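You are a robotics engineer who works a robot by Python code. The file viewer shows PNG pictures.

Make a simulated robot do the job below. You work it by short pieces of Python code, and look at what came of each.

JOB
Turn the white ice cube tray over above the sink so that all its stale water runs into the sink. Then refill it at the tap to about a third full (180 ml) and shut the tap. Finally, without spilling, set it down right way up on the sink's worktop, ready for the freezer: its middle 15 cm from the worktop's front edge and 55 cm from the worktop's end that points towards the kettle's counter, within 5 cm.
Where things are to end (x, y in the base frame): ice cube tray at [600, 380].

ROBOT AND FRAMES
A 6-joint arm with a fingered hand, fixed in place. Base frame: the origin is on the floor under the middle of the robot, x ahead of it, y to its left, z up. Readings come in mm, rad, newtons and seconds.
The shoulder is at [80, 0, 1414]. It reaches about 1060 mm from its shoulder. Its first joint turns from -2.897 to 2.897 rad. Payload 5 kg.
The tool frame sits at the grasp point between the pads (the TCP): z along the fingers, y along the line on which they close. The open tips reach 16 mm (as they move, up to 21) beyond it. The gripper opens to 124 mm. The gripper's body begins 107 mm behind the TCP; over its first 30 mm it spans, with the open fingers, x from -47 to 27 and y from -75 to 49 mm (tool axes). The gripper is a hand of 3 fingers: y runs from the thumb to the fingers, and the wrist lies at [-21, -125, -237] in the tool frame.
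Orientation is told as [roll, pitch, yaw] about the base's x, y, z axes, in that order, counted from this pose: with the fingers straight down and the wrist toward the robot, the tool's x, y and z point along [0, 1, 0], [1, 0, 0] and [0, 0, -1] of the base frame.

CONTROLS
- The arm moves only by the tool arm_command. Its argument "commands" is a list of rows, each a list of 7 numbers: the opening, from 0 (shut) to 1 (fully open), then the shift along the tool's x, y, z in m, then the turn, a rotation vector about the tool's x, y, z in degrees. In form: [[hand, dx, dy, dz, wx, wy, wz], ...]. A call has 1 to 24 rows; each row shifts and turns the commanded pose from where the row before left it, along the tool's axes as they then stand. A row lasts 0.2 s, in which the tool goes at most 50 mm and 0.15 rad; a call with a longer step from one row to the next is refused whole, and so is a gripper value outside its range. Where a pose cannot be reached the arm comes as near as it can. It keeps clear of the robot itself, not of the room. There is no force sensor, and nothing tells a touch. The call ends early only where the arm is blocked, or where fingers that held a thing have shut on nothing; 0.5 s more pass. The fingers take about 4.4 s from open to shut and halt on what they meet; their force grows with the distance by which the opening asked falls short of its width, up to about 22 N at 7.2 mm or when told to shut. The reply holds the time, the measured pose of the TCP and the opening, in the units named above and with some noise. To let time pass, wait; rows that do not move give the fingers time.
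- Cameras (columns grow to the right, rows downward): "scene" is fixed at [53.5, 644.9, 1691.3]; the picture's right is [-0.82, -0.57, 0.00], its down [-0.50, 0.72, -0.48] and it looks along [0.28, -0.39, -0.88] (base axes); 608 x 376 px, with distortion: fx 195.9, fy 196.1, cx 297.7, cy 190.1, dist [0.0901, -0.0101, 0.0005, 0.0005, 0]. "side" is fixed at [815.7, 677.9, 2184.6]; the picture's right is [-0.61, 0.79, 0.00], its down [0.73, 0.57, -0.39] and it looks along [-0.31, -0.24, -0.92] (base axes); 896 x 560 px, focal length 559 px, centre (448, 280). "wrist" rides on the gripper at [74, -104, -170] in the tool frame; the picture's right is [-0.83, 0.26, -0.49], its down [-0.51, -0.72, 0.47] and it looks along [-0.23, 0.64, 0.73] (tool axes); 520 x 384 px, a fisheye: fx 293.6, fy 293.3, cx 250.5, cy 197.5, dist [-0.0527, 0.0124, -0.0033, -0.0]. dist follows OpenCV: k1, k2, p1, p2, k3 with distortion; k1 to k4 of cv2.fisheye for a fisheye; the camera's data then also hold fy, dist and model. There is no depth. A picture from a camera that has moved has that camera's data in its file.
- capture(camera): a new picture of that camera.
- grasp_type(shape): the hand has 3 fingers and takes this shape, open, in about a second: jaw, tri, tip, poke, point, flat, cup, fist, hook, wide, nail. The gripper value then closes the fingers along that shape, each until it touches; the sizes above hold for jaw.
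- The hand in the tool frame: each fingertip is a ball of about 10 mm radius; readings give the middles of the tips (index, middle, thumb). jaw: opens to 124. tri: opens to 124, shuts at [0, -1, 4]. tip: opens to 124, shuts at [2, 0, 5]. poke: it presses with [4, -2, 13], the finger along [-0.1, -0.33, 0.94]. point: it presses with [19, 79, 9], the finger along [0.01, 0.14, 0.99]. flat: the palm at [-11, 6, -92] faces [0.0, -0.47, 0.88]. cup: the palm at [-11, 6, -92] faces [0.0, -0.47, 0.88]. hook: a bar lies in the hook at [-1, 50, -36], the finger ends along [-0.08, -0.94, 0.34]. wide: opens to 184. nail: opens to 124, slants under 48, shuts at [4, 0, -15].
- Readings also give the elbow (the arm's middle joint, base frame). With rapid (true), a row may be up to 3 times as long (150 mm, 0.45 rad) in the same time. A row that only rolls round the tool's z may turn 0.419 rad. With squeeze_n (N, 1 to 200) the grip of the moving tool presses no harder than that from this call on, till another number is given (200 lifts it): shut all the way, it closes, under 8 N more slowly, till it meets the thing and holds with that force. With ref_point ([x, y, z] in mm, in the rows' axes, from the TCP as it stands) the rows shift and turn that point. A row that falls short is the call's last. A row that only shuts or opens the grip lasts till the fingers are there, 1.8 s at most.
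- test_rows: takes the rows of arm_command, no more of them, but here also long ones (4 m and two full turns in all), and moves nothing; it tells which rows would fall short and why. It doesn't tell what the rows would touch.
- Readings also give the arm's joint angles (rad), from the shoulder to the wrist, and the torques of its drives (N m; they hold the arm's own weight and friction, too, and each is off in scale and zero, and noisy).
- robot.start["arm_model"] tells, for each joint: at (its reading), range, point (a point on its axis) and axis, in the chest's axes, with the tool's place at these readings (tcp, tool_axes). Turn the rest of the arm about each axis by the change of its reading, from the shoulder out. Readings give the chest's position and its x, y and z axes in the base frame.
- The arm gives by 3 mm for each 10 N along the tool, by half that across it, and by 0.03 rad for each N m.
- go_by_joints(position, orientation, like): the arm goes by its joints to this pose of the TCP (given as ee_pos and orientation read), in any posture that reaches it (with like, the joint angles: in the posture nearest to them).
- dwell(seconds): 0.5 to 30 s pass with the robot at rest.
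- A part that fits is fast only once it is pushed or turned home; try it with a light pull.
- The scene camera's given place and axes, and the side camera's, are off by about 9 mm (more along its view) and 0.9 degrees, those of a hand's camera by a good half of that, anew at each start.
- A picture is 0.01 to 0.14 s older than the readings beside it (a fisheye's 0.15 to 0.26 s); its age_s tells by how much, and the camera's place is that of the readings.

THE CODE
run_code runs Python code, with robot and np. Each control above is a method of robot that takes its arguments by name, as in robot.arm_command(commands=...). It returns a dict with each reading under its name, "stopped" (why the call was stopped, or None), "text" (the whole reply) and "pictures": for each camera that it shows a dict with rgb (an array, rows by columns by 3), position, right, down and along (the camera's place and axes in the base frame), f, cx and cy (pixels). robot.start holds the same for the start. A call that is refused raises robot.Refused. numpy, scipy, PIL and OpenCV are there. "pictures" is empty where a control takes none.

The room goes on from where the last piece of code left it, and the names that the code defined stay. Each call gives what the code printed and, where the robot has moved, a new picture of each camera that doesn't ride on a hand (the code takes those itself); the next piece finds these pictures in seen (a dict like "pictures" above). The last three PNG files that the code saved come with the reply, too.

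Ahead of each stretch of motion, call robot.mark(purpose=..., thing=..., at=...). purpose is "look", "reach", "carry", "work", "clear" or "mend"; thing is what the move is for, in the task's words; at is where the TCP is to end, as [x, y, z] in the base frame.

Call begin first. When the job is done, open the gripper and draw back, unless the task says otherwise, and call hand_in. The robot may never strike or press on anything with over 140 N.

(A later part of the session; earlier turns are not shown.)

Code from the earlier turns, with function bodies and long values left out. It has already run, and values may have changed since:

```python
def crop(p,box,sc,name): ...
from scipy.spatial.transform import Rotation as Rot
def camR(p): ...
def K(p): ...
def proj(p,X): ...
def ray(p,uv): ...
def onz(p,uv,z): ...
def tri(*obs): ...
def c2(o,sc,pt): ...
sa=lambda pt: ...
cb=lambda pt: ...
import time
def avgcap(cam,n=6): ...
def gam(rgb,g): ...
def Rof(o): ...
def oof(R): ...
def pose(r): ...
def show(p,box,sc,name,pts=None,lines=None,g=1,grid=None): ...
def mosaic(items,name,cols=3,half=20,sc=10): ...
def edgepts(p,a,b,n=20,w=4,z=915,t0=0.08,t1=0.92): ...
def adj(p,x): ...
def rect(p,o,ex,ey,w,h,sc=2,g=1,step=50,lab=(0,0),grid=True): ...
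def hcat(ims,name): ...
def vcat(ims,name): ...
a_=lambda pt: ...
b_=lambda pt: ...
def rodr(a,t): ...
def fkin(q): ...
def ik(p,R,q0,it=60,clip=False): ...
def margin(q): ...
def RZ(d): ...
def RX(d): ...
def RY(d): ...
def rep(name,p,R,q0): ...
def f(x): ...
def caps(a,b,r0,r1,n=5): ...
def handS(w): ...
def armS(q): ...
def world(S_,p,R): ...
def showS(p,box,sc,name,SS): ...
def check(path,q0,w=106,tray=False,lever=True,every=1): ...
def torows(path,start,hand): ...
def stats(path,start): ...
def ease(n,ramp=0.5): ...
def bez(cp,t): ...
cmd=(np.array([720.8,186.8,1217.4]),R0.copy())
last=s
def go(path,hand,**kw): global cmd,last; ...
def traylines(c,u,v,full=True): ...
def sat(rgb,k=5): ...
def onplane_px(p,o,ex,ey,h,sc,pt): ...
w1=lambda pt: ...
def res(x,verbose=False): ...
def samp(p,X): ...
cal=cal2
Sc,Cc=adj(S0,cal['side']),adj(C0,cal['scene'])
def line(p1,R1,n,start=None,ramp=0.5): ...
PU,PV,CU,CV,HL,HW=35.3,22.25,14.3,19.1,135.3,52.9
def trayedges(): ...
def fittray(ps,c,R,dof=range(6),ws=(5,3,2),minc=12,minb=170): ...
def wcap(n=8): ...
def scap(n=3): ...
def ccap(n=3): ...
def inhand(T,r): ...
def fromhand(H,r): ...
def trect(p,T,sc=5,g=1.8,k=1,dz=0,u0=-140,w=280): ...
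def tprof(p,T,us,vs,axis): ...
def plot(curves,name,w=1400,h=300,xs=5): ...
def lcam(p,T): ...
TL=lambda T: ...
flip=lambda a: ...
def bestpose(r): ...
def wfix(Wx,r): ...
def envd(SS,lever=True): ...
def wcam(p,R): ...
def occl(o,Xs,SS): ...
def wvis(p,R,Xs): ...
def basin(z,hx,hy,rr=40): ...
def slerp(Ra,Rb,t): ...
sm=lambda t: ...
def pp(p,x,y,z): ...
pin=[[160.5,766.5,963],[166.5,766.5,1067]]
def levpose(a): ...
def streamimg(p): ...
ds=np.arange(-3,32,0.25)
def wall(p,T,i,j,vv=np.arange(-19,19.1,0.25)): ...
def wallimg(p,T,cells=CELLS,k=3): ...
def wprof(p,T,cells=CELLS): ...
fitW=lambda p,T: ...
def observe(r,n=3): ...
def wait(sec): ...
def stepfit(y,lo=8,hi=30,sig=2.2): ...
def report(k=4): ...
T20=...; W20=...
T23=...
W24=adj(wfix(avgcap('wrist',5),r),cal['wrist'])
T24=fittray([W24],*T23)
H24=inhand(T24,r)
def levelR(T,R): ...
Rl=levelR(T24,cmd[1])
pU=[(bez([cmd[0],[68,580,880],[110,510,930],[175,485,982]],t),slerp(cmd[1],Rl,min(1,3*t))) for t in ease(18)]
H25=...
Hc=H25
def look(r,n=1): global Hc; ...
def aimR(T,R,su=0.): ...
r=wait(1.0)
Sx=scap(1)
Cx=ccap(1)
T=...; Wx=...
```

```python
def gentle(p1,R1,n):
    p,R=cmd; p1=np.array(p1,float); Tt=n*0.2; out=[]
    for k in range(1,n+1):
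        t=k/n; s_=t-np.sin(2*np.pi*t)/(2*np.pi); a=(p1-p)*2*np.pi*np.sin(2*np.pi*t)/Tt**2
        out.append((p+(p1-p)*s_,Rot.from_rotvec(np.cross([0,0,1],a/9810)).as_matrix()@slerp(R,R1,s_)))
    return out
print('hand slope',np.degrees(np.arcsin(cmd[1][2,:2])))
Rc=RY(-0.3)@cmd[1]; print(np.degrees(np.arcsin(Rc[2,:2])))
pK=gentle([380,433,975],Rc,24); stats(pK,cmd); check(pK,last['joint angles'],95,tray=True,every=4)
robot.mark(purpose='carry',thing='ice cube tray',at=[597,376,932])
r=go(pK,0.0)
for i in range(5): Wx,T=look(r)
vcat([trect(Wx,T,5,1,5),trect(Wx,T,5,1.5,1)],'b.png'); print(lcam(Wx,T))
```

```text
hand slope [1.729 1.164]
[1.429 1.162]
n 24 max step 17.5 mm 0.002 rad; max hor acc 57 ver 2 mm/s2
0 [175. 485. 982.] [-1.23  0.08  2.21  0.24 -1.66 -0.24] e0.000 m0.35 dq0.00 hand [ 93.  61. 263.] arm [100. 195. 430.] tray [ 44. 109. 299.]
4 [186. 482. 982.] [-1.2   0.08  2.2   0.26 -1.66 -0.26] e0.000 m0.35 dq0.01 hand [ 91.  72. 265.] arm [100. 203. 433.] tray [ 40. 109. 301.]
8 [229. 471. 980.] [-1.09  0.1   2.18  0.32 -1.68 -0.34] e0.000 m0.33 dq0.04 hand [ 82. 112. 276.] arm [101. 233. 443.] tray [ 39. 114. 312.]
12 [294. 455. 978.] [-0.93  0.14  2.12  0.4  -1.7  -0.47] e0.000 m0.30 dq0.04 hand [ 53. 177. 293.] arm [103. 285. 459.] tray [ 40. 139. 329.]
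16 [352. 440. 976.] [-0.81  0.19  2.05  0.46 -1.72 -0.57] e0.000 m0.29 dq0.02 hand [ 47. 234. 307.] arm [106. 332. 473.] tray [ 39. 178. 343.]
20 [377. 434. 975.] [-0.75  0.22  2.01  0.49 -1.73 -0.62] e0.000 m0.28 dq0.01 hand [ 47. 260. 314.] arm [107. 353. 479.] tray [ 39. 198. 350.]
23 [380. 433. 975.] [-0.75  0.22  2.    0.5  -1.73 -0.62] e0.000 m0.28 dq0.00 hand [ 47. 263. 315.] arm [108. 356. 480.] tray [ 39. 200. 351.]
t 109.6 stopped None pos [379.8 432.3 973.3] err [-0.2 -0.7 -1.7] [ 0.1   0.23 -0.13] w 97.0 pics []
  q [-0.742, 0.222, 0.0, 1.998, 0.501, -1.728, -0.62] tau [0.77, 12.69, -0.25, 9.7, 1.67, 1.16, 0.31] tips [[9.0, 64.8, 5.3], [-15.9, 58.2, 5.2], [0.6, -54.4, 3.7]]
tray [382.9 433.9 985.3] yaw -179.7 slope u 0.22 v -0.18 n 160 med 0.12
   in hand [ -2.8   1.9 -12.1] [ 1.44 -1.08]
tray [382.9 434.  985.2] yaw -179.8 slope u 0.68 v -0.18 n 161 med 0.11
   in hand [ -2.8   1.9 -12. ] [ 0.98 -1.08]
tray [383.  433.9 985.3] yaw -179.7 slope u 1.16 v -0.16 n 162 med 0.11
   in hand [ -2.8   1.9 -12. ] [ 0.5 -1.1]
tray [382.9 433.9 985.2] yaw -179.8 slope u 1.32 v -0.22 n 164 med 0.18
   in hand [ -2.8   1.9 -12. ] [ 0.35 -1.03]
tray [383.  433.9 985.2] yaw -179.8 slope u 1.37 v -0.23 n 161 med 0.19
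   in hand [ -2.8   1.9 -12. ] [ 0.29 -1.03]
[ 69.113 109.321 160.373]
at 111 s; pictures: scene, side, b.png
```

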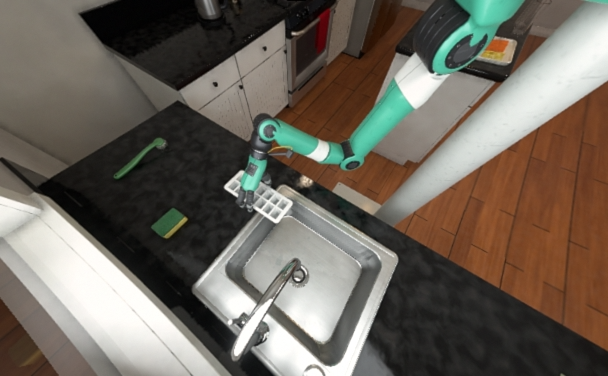

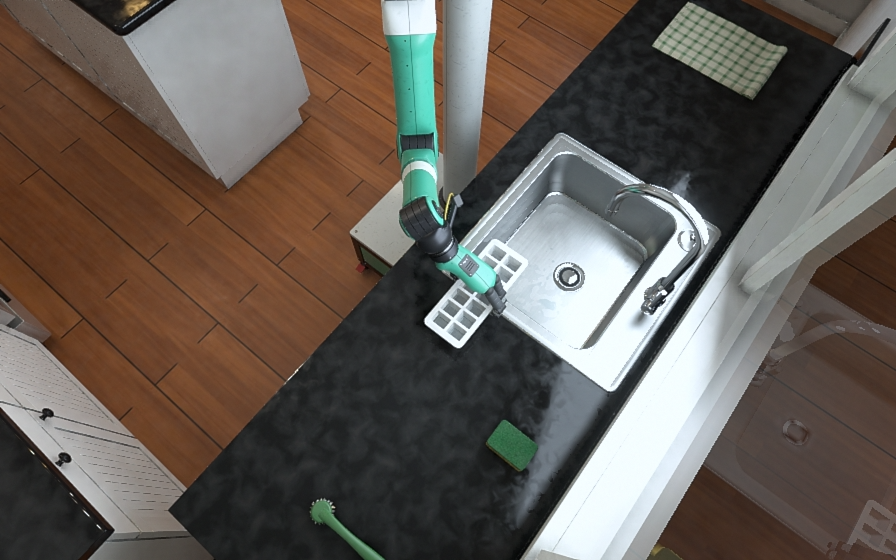

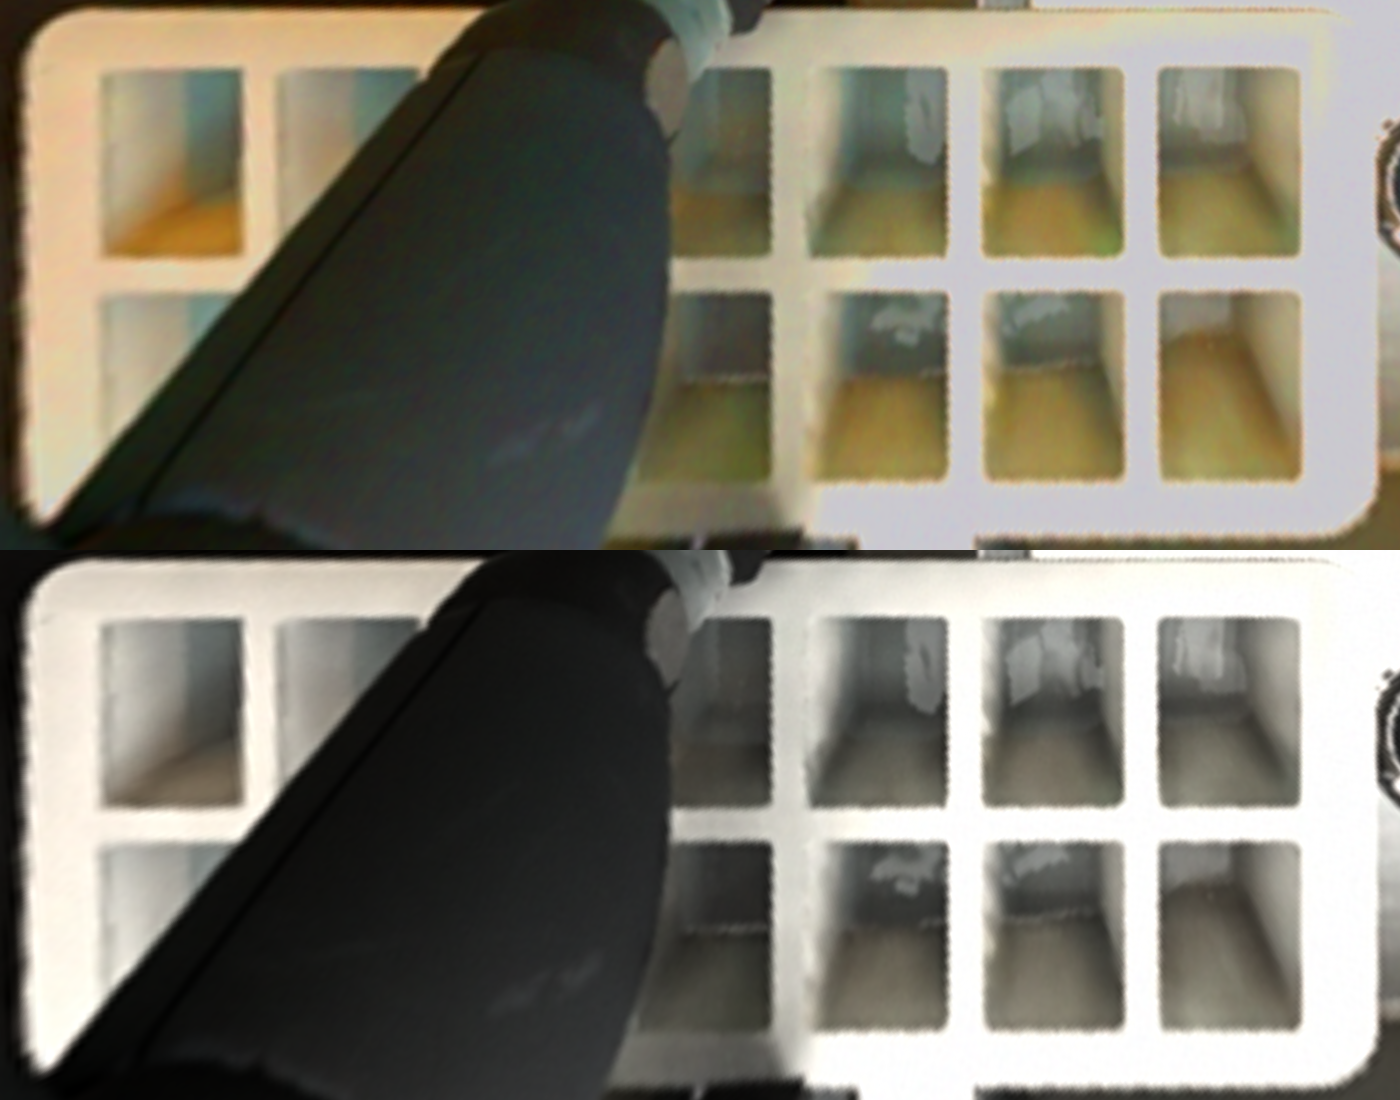

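```python
Wx,T=look(last)
pK=gentle([597,375,946],cmd[1],24); stats(pK,cmd); check(pK,last['joint angles'],95,tray=True,every=4)
if abs(T[1][2,0])<0.06:
    robot.mark(purpose='carry',thing='ice cube tray',at=[597,375,932])
    r=go(pK,0.0)
    for i in range(3): Wx,T=look(r)
    vcat([trect(Wx,T,5,1,5),trect(Wx,T,5,1.5,1)],'b.png'); print(lcam(Wx,T))
```

```text
tray [383.  434.  985.6] yaw -179.8 slope u 1.20 v 0.12 n 161 med 0.17
   in hand [ -2.9   2.  -12.3] [ 0.46 -1.38]
n 24 max step 18.8 mm 0.002 rad; max hor acc 61 ver 8 mm/s2
0 [380. 433. 975.] [-0.75  0.22  2.    0.5  -1.73 -0.62] e0.000 m0.28 dq0.00 hand [ 47. 264. 315.] arm [108. 356. 480.] tray [ 39. 200. 351.]
4 [392. 430. 973.] [-0.72  0.24  1.97  0.51 -1.73 -0.64] e0.000 m0.28 dq0.01 hand [ 49. 276. 318.] arm [108. 366. 483.] tray [ 36. 210. 354.]
8 [437. 418. 967.] [-0.64  0.29  1.88  0.54 -1.73 -0.72] e0.000 m0.28 dq0.03 hand [ 43. 323. 331.] arm [113. 395. 494.] tray [ 31. 253. 366.]
12 [506. 399. 958.] [-0.54  0.38  1.72  0.58 -1.71 -0.84] e0.000 m0.30 dq0.05 hand [ 33. 395. 352.] arm [122. 432. 511.] tray [ 22. 320. 384.]
16 [567. 383. 950.] [-0.46  0.47  1.54  0.6  -1.68 -0.94] e0.000 m0.33 dq0.04 hand [ 25. 457. 369.] arm [135. 451. 526.] tray [ 15. 381. 401.]
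20 [594. 376. 946.] [-0.43  0.52  1.45  0.61 -1.66 -0.99] e0.000 m0.35 dq0.01 hand [ 22. 486. 377.] arm [141. 456. 533.] tray [ 11. 408. 408.]
23 [597. 375. 946.] [-0.42  0.53  1.44  0.61 -1.66 -0.99] e0.000 m0.35 dq0.00 hand [ 21. 489. 378.] arm [142. 457. 534.] tray [ 10. 410. 409.]
t 117.4 stopped None pos [596.5 374.8 944.1] err [-0.5 -0.2 -1.9] [-0.01 -0.17  0.03] w 95.7 pics []
  q [-0.422, 0.524, 0.0, 1.442, 0.613, -1.66, -0.997] tau [1.25, 18.57, -0.85, 10.08, 2.1, 0.68, 0.18] tips [[9.0, 64.8, 5.3], [-15.8, 57.9, 5.5], [0.6, -54.4, 3.7]]
tray [598.9 375.9 956.4] yaw -179.6 slope u 0.81 v -0.06 n 156 med 0.11
   in hand [ -2.1   1.4 -12.3] [ 0.45 -1.08]
tray [598.9 376.  956.3] yaw -179.6 slope u 0.64 v -0.03 n 156 med 0.11
   in hand [ -2.1   1.4 -12.2] [ 0.62 -1.11]
tray [598.9 375.9 956.4] yaw -179.6 slope u 0.50 v -0.09 n 156 med 0.11
   in hand [ -2.1   1.4 -12.3] [ 0.76 -1.05]
[ 67.802 109.181 160.745]
at 118 s; pictures: scene, side, b.png
```

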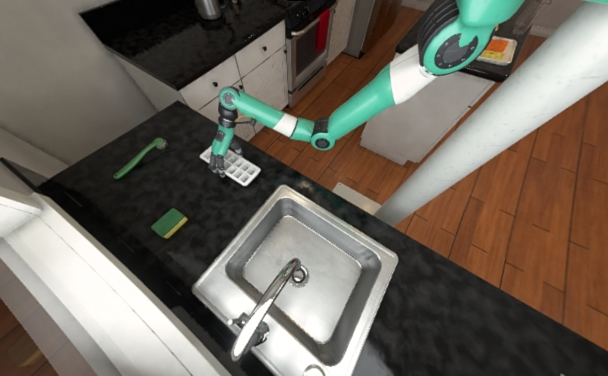

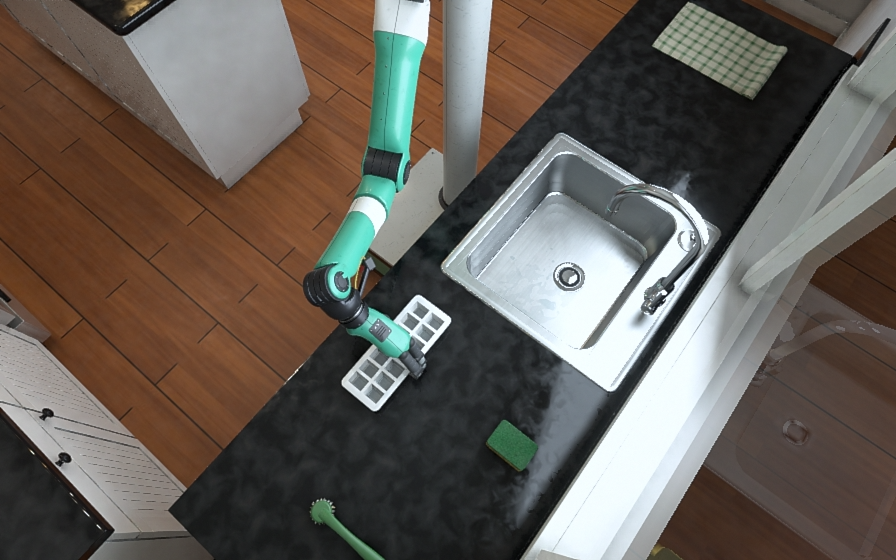

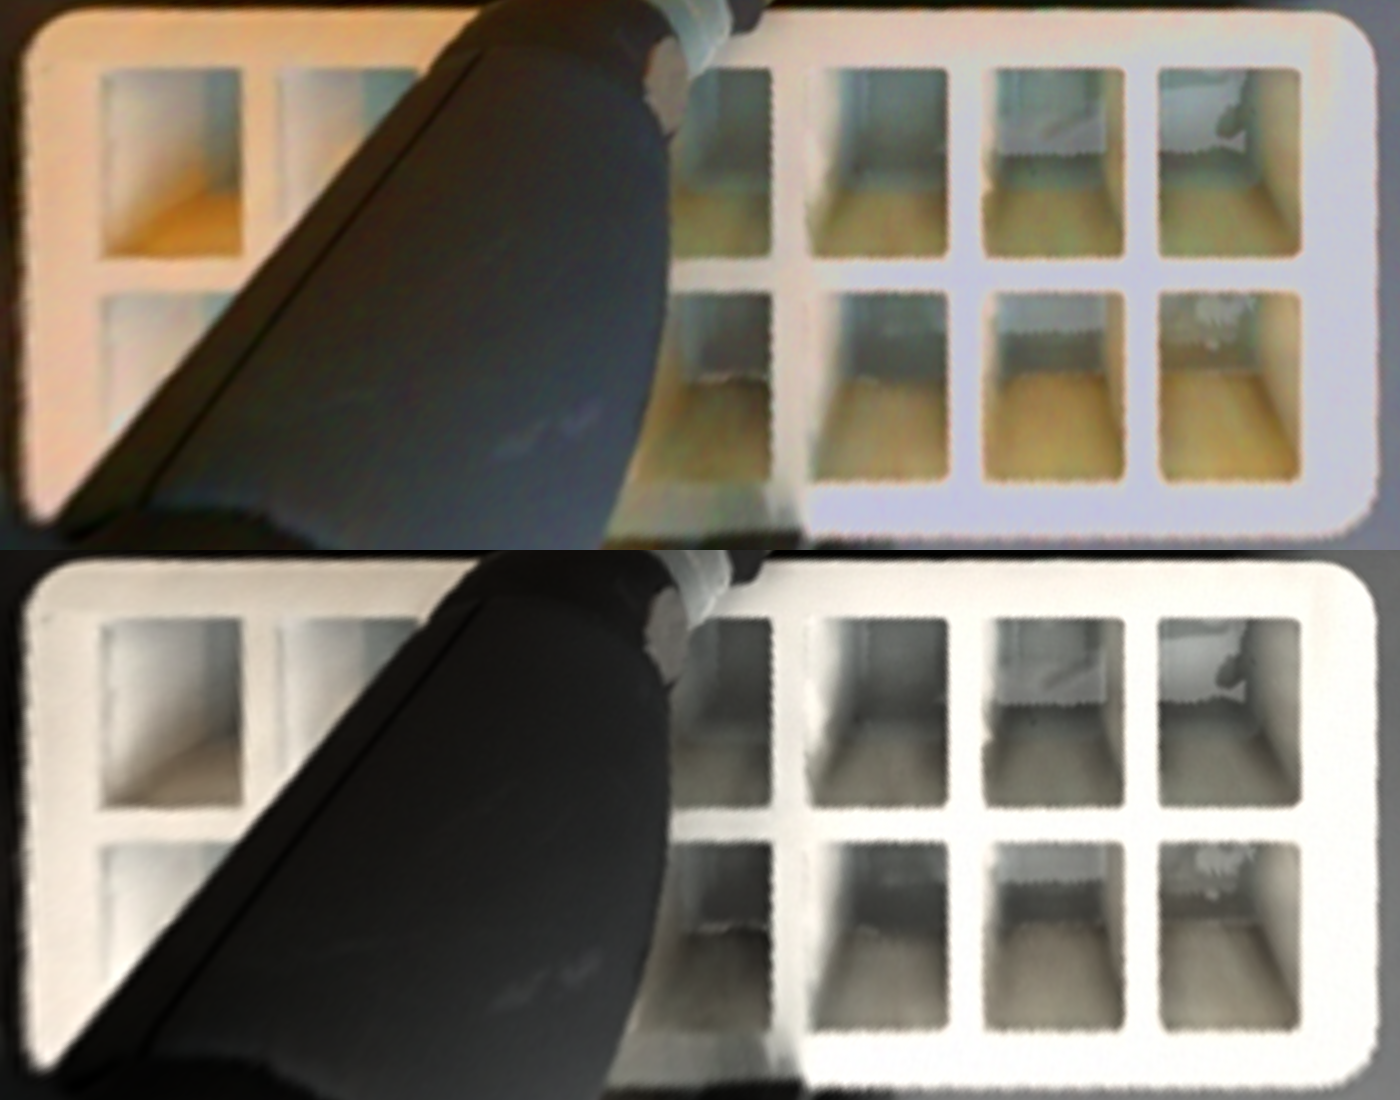

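```python
robot.mark(purpose='carry',thing='ice cube tray',at=[597,375,932])
r=go(line([597,375,931.5],cmd[1],8),0.0)
Wx,T=look(r,2)
if T[0][2]<944.8 and np.abs(T[1][2,:2]).max()<0.015:
    robot.mark(purpose='clear',thing='ice cube tray',at=[597,375,932])
    r=go([cmd]*4,[0.76,0.82,0.9,1.0])
    Wx,T=look(r,4); T30=T
    show(Wx,(0,0,520,384),2.4,'a.png',None,TL(T))
```

```text
t 119.9 stopped None pos [597.6 373.5 931.9] err [ 0.6 -1.5  0.4] [-0.13 -0.28 -0.09] w 95.8 pics []
  q [-0.422, 0.517, 0.0, 1.417, 0.609, -1.632, -1.014] tau [1.21, 16.38, -1.11, 8.45, 1.18, 0.5, 0.14] tips [[9.0, 64.8, 5.3], [-15.8, 58.4, 5.0], [0.6, -54.4, 3.7]]
tray [600.  375.4 943.9] yaw -179.6 slope u -0.02 v 0.11 n 157 med 0.11
   in hand [ -2.2   2.1 -12. ] [ 1.17 -1.14]
t 122.2 stopped None pos [597.3 375.1 931. ] err [ 0.3  0.1 -0.5] [-0.07 -0.11 -0.02] w 121.0 pics []
  q [-0.422, 0.515, 0.0, 1.415, 0.611, -1.63, -1.018] tau [1.15, 16.61, -1.07, 9.88, 1.71, 0.47, 0.26] tips [[9.1, 71.2, 3.2], [-15.5, 71.8, 5.6], [0.5, -72.5, 2.2]]
tray [599.9 376.2 943.9] yaw -179.5 slope u 0.07 v 0.09 n 165 med 0.11
   in hand [ -2.3   1.3 -12.9] [ 1.24 -1.18]
at 122 s; pictures: scene, side, a.png
```

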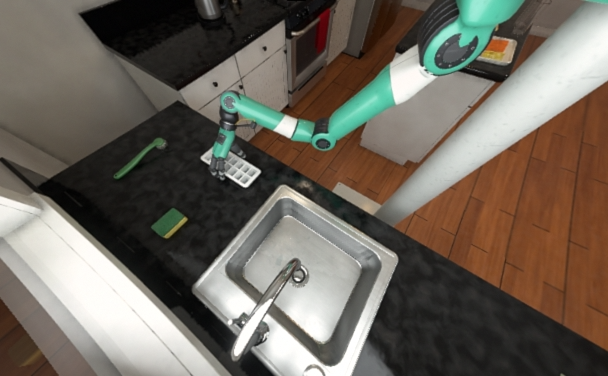

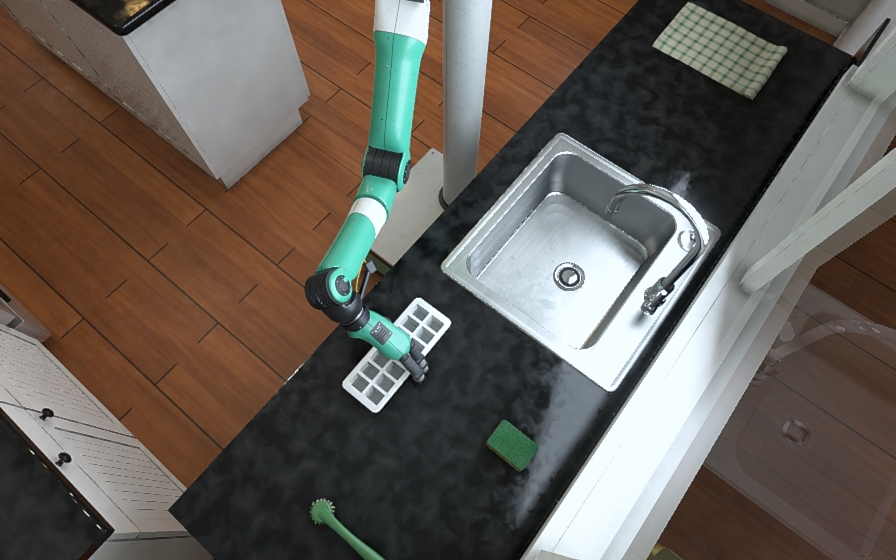

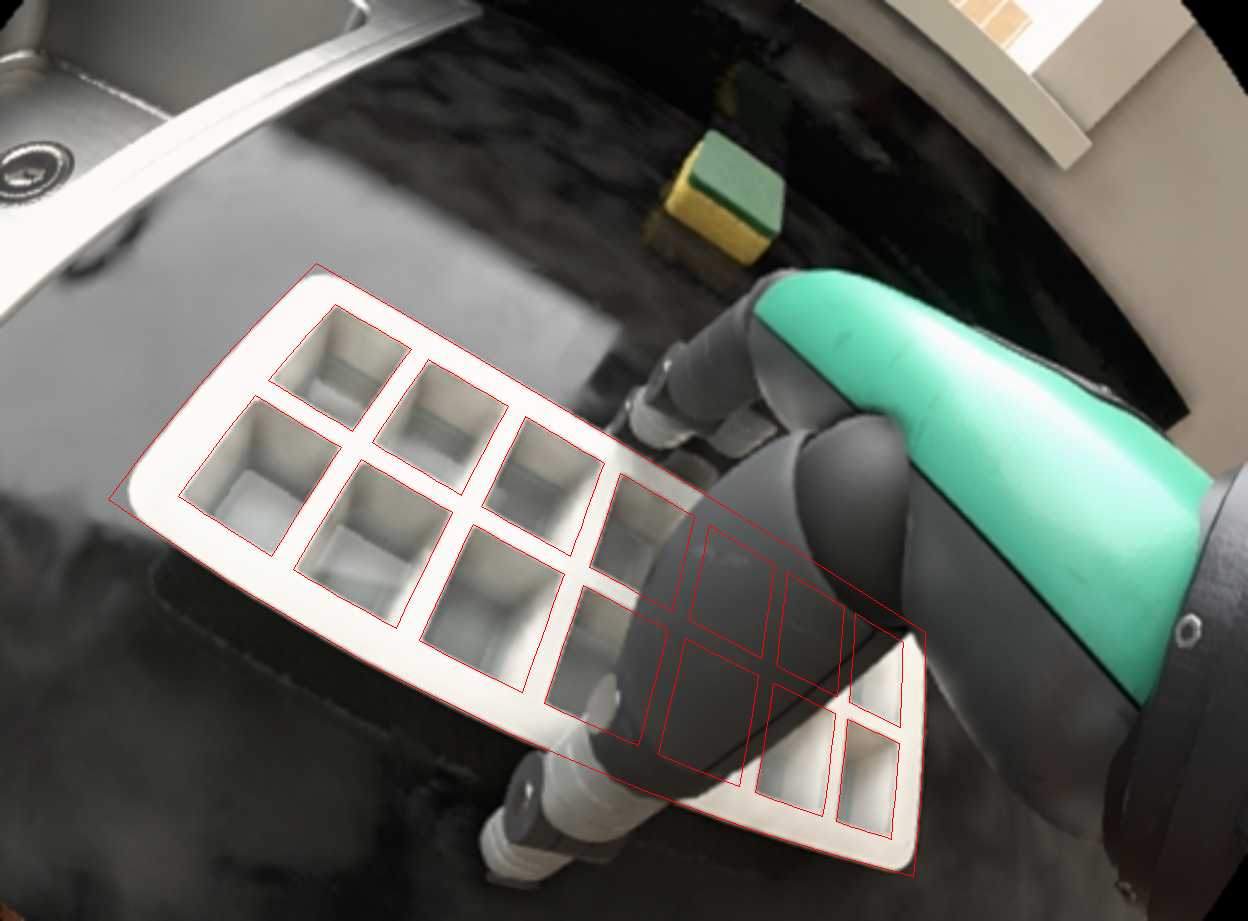

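```python
W30,T30=look(last,8); print(lcam(W30,T30))
pZ=[(bez([cmd[0],[597,375,1010],[597,375,1030],[600,360,1055]],t),cmd[1]) for t in ease(9)]
stats(pZ,cmd); q=check(pZ,last['joint angles'],124,every=2)
if margin(q)>0.02:
    robot.mark(purpose='clear',thing='ice cube tray',at=[600,360,1055])
    r=go(pZ,1.0)
    W31=adj(wfix(avgcap('wrist',8),r),cal['wrist']); T31=fittray([W31],*T30); print(lcam(W31,T31))
    vcat([trect(W30,T30,5,1,5),trect(W31,T31,5,1,5)],'a.png')
    S31=scap(3);C31=ccap(3)
    hcat([show(Sc,(300,150,730,480),1.8,'b.png',g=0.6),show(S31,(300,150,730,480),1.8,'b.png',g=0.6)],'b.png')
    vcat([hcat([show(Cc,(215,290,285,370),7,'c.png'),show(C31,(215,290,285,370),7,'c.png')],None),hcat([show(Sc,(620,250,710,330),5.5,'c.png'),show(S31,(620,250,710,330),5.5,'c.png')],None)],'c.png')
    for w,T in ((W20,T20),(W30,T30),(W31,T31)):
        V,D=np.meshgrid(np.arange(0,14,.5),ds); Xl=np.dstack([-3*PU-CU+0.11*np.maximum(D,0),PV+V-4,-D]); I=np.log(samp(w,T[0]+Xl@T[1].T)+1).mean(1)
        print('level below rim',stepfit(I[:,2]-I[:,0],12,22,1.0),stepfit(I.mean(1),15,22,0.6))
```

```text
tray [599.9 376.2 943.9] yaw -179.4 slope u 0.07 v 0.07 n 166 med 0.11
   in hand [ -2.3   1.3 -12.9] [ 1.25 -1.17]
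[ 67.185 109.375 158.967]
n 9 max step 26.5 mm 0.000 rad; max hor acc 57 ver 301 mm/s2
0 [597. 375. 935.] [-0.42  0.52  1.42  0.61 -1.64 -1.01] e0.000 m0.37 dq0.01 hand [ 10. 491. 374.] arm [138. 457. 533.] 
2 [597. 375. 975.] [-0.42  0.55  1.48  0.62 -1.71 -0.95] e0.000 m0.29 dq0.05 hand [ 50. 485. 364.] arm [153. 456. 538.] 
4 [ 598.  372. 1023.] [-0.42  0.6   1.54  0.63 -1.8  -0.89] e0.000 m0.20 dq0.04 hand [ 98. 479. 360.] arm [162. 457. 549.] 
6 [ 599.  364. 1049.] [-0.4   0.62  1.57  0.65 -1.86 -0.87] e0.000 m0.15 dq0.02 hand [124. 481. 367.] arm [168. 460. 563.] 
8 [ 600.  360. 1055.] [-0.4   0.63  1.58  0.65 -1.87 -0.86] e0.000 m0.14 dq0.00 hand [130. 483. 371.] arm [170. 462. 568.] 
t 124.3 stopped None pos [ 600.2  359.5 1053.8] err [ 0.2 -0.5 -1.2] [ 0.04 -0.23 -0.08] w 121.0 pics []
  q [-0.398, 0.625, 0.0, 1.587, 0.649, -1.868, -0.867] tau [1.38, 18.35, -1.06, 8.58, 1.51, 0.59, 0.15] tips [[9.1, 71.2, 3.2], [-15.5, 71.8, 5.6], [0.5, -72.5, 2.2]]
tray [599.9 375.9 944.8] yaw -179.5 slope u -0.00 v 0.18 n 179 med 0.20
[ 64.482 125.093 281.177]
level below rim (np.float64(18.9), np.float64(0.047)) (np.float64(19.1), np.float64(-0.092))
level below rim (np.float64(18.9), np.float64(0.047)) (np.float64(18.9), np.float64(-0.194))
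level below rim (np.float64(18.8), np.float64(0.034)) (np.float64(19.2), np.float64(-0.152))
at 124 s; pictures: scene, side, a.png, b.png, c.png
```

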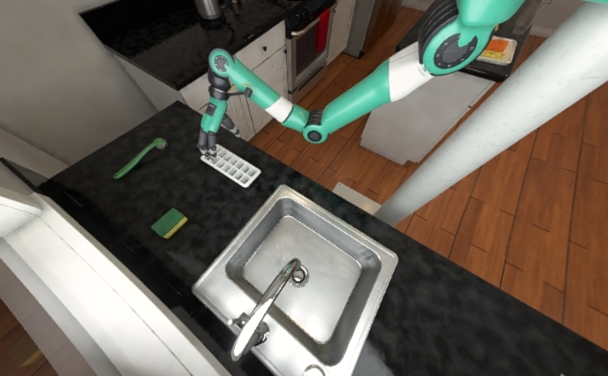

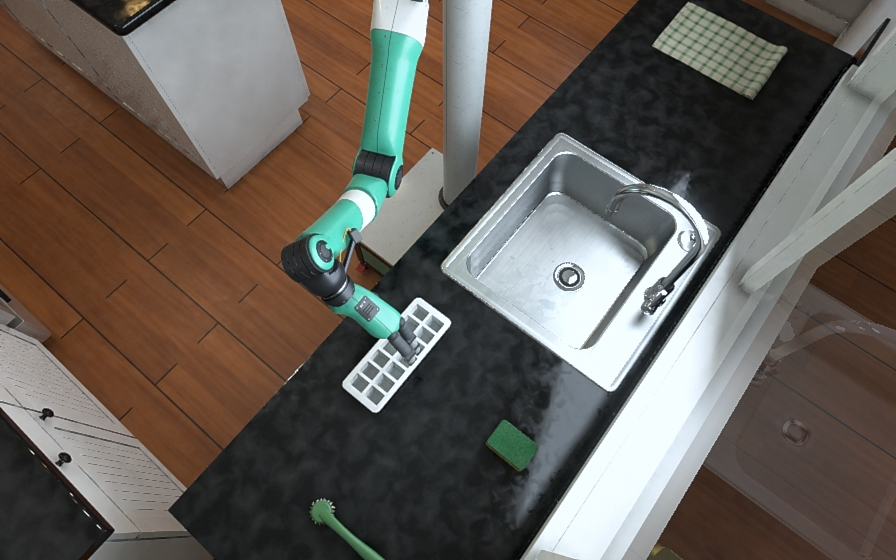

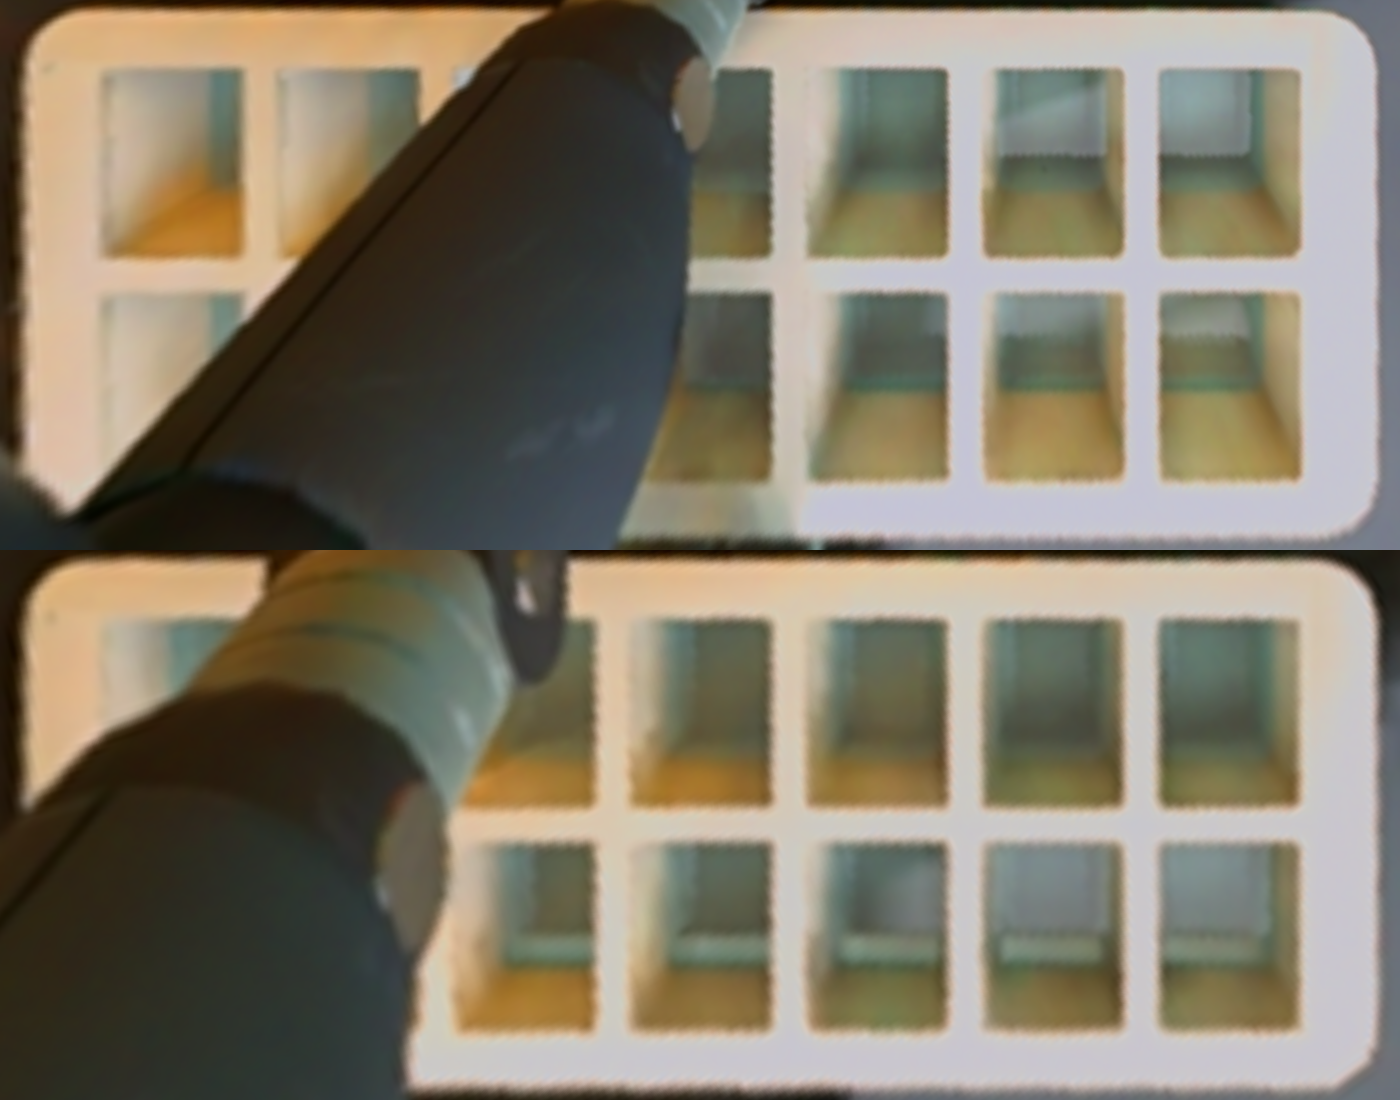

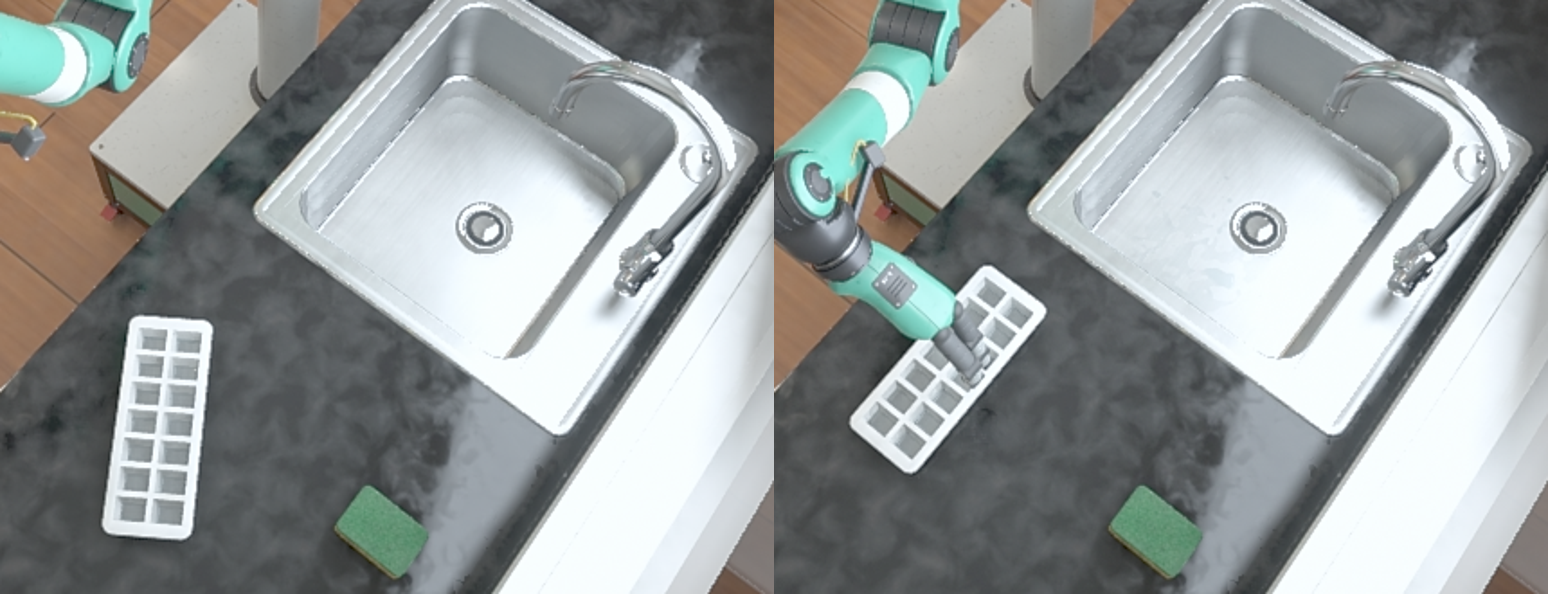

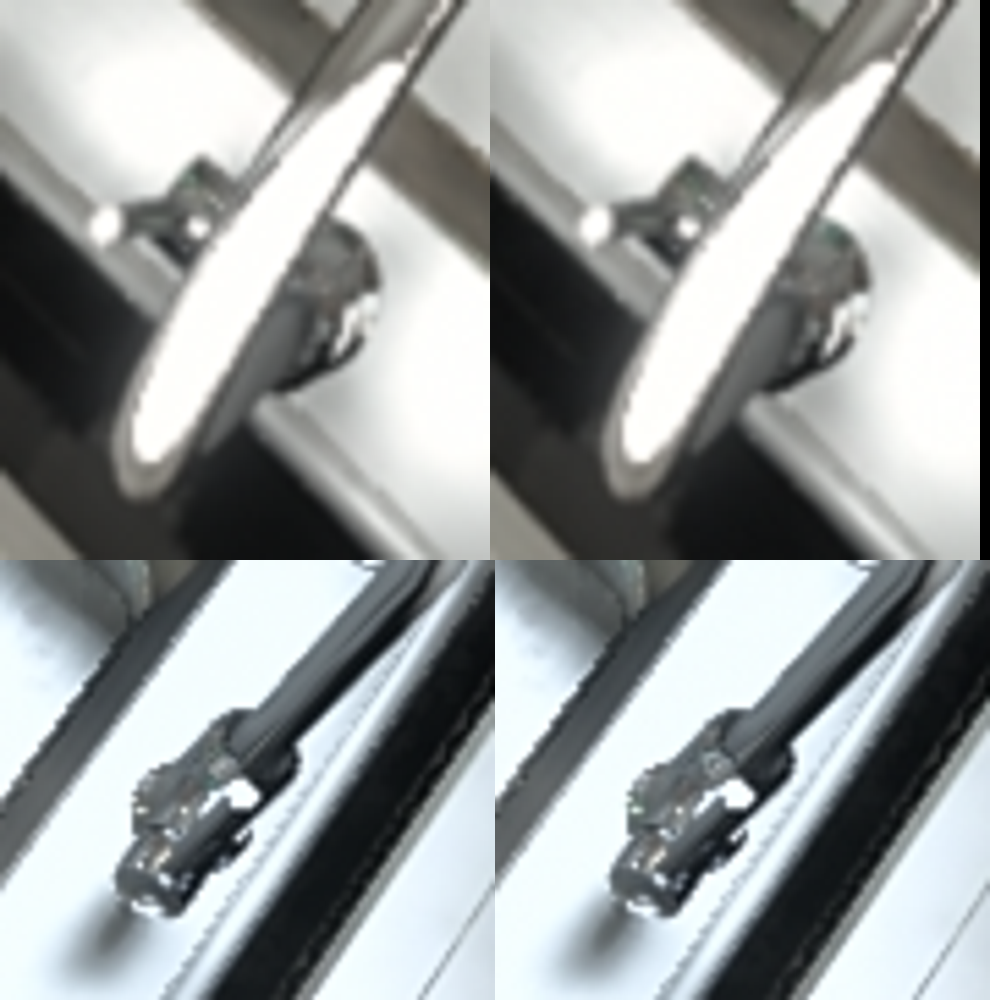

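Request:
hand_in()

```text
Handed in.
```

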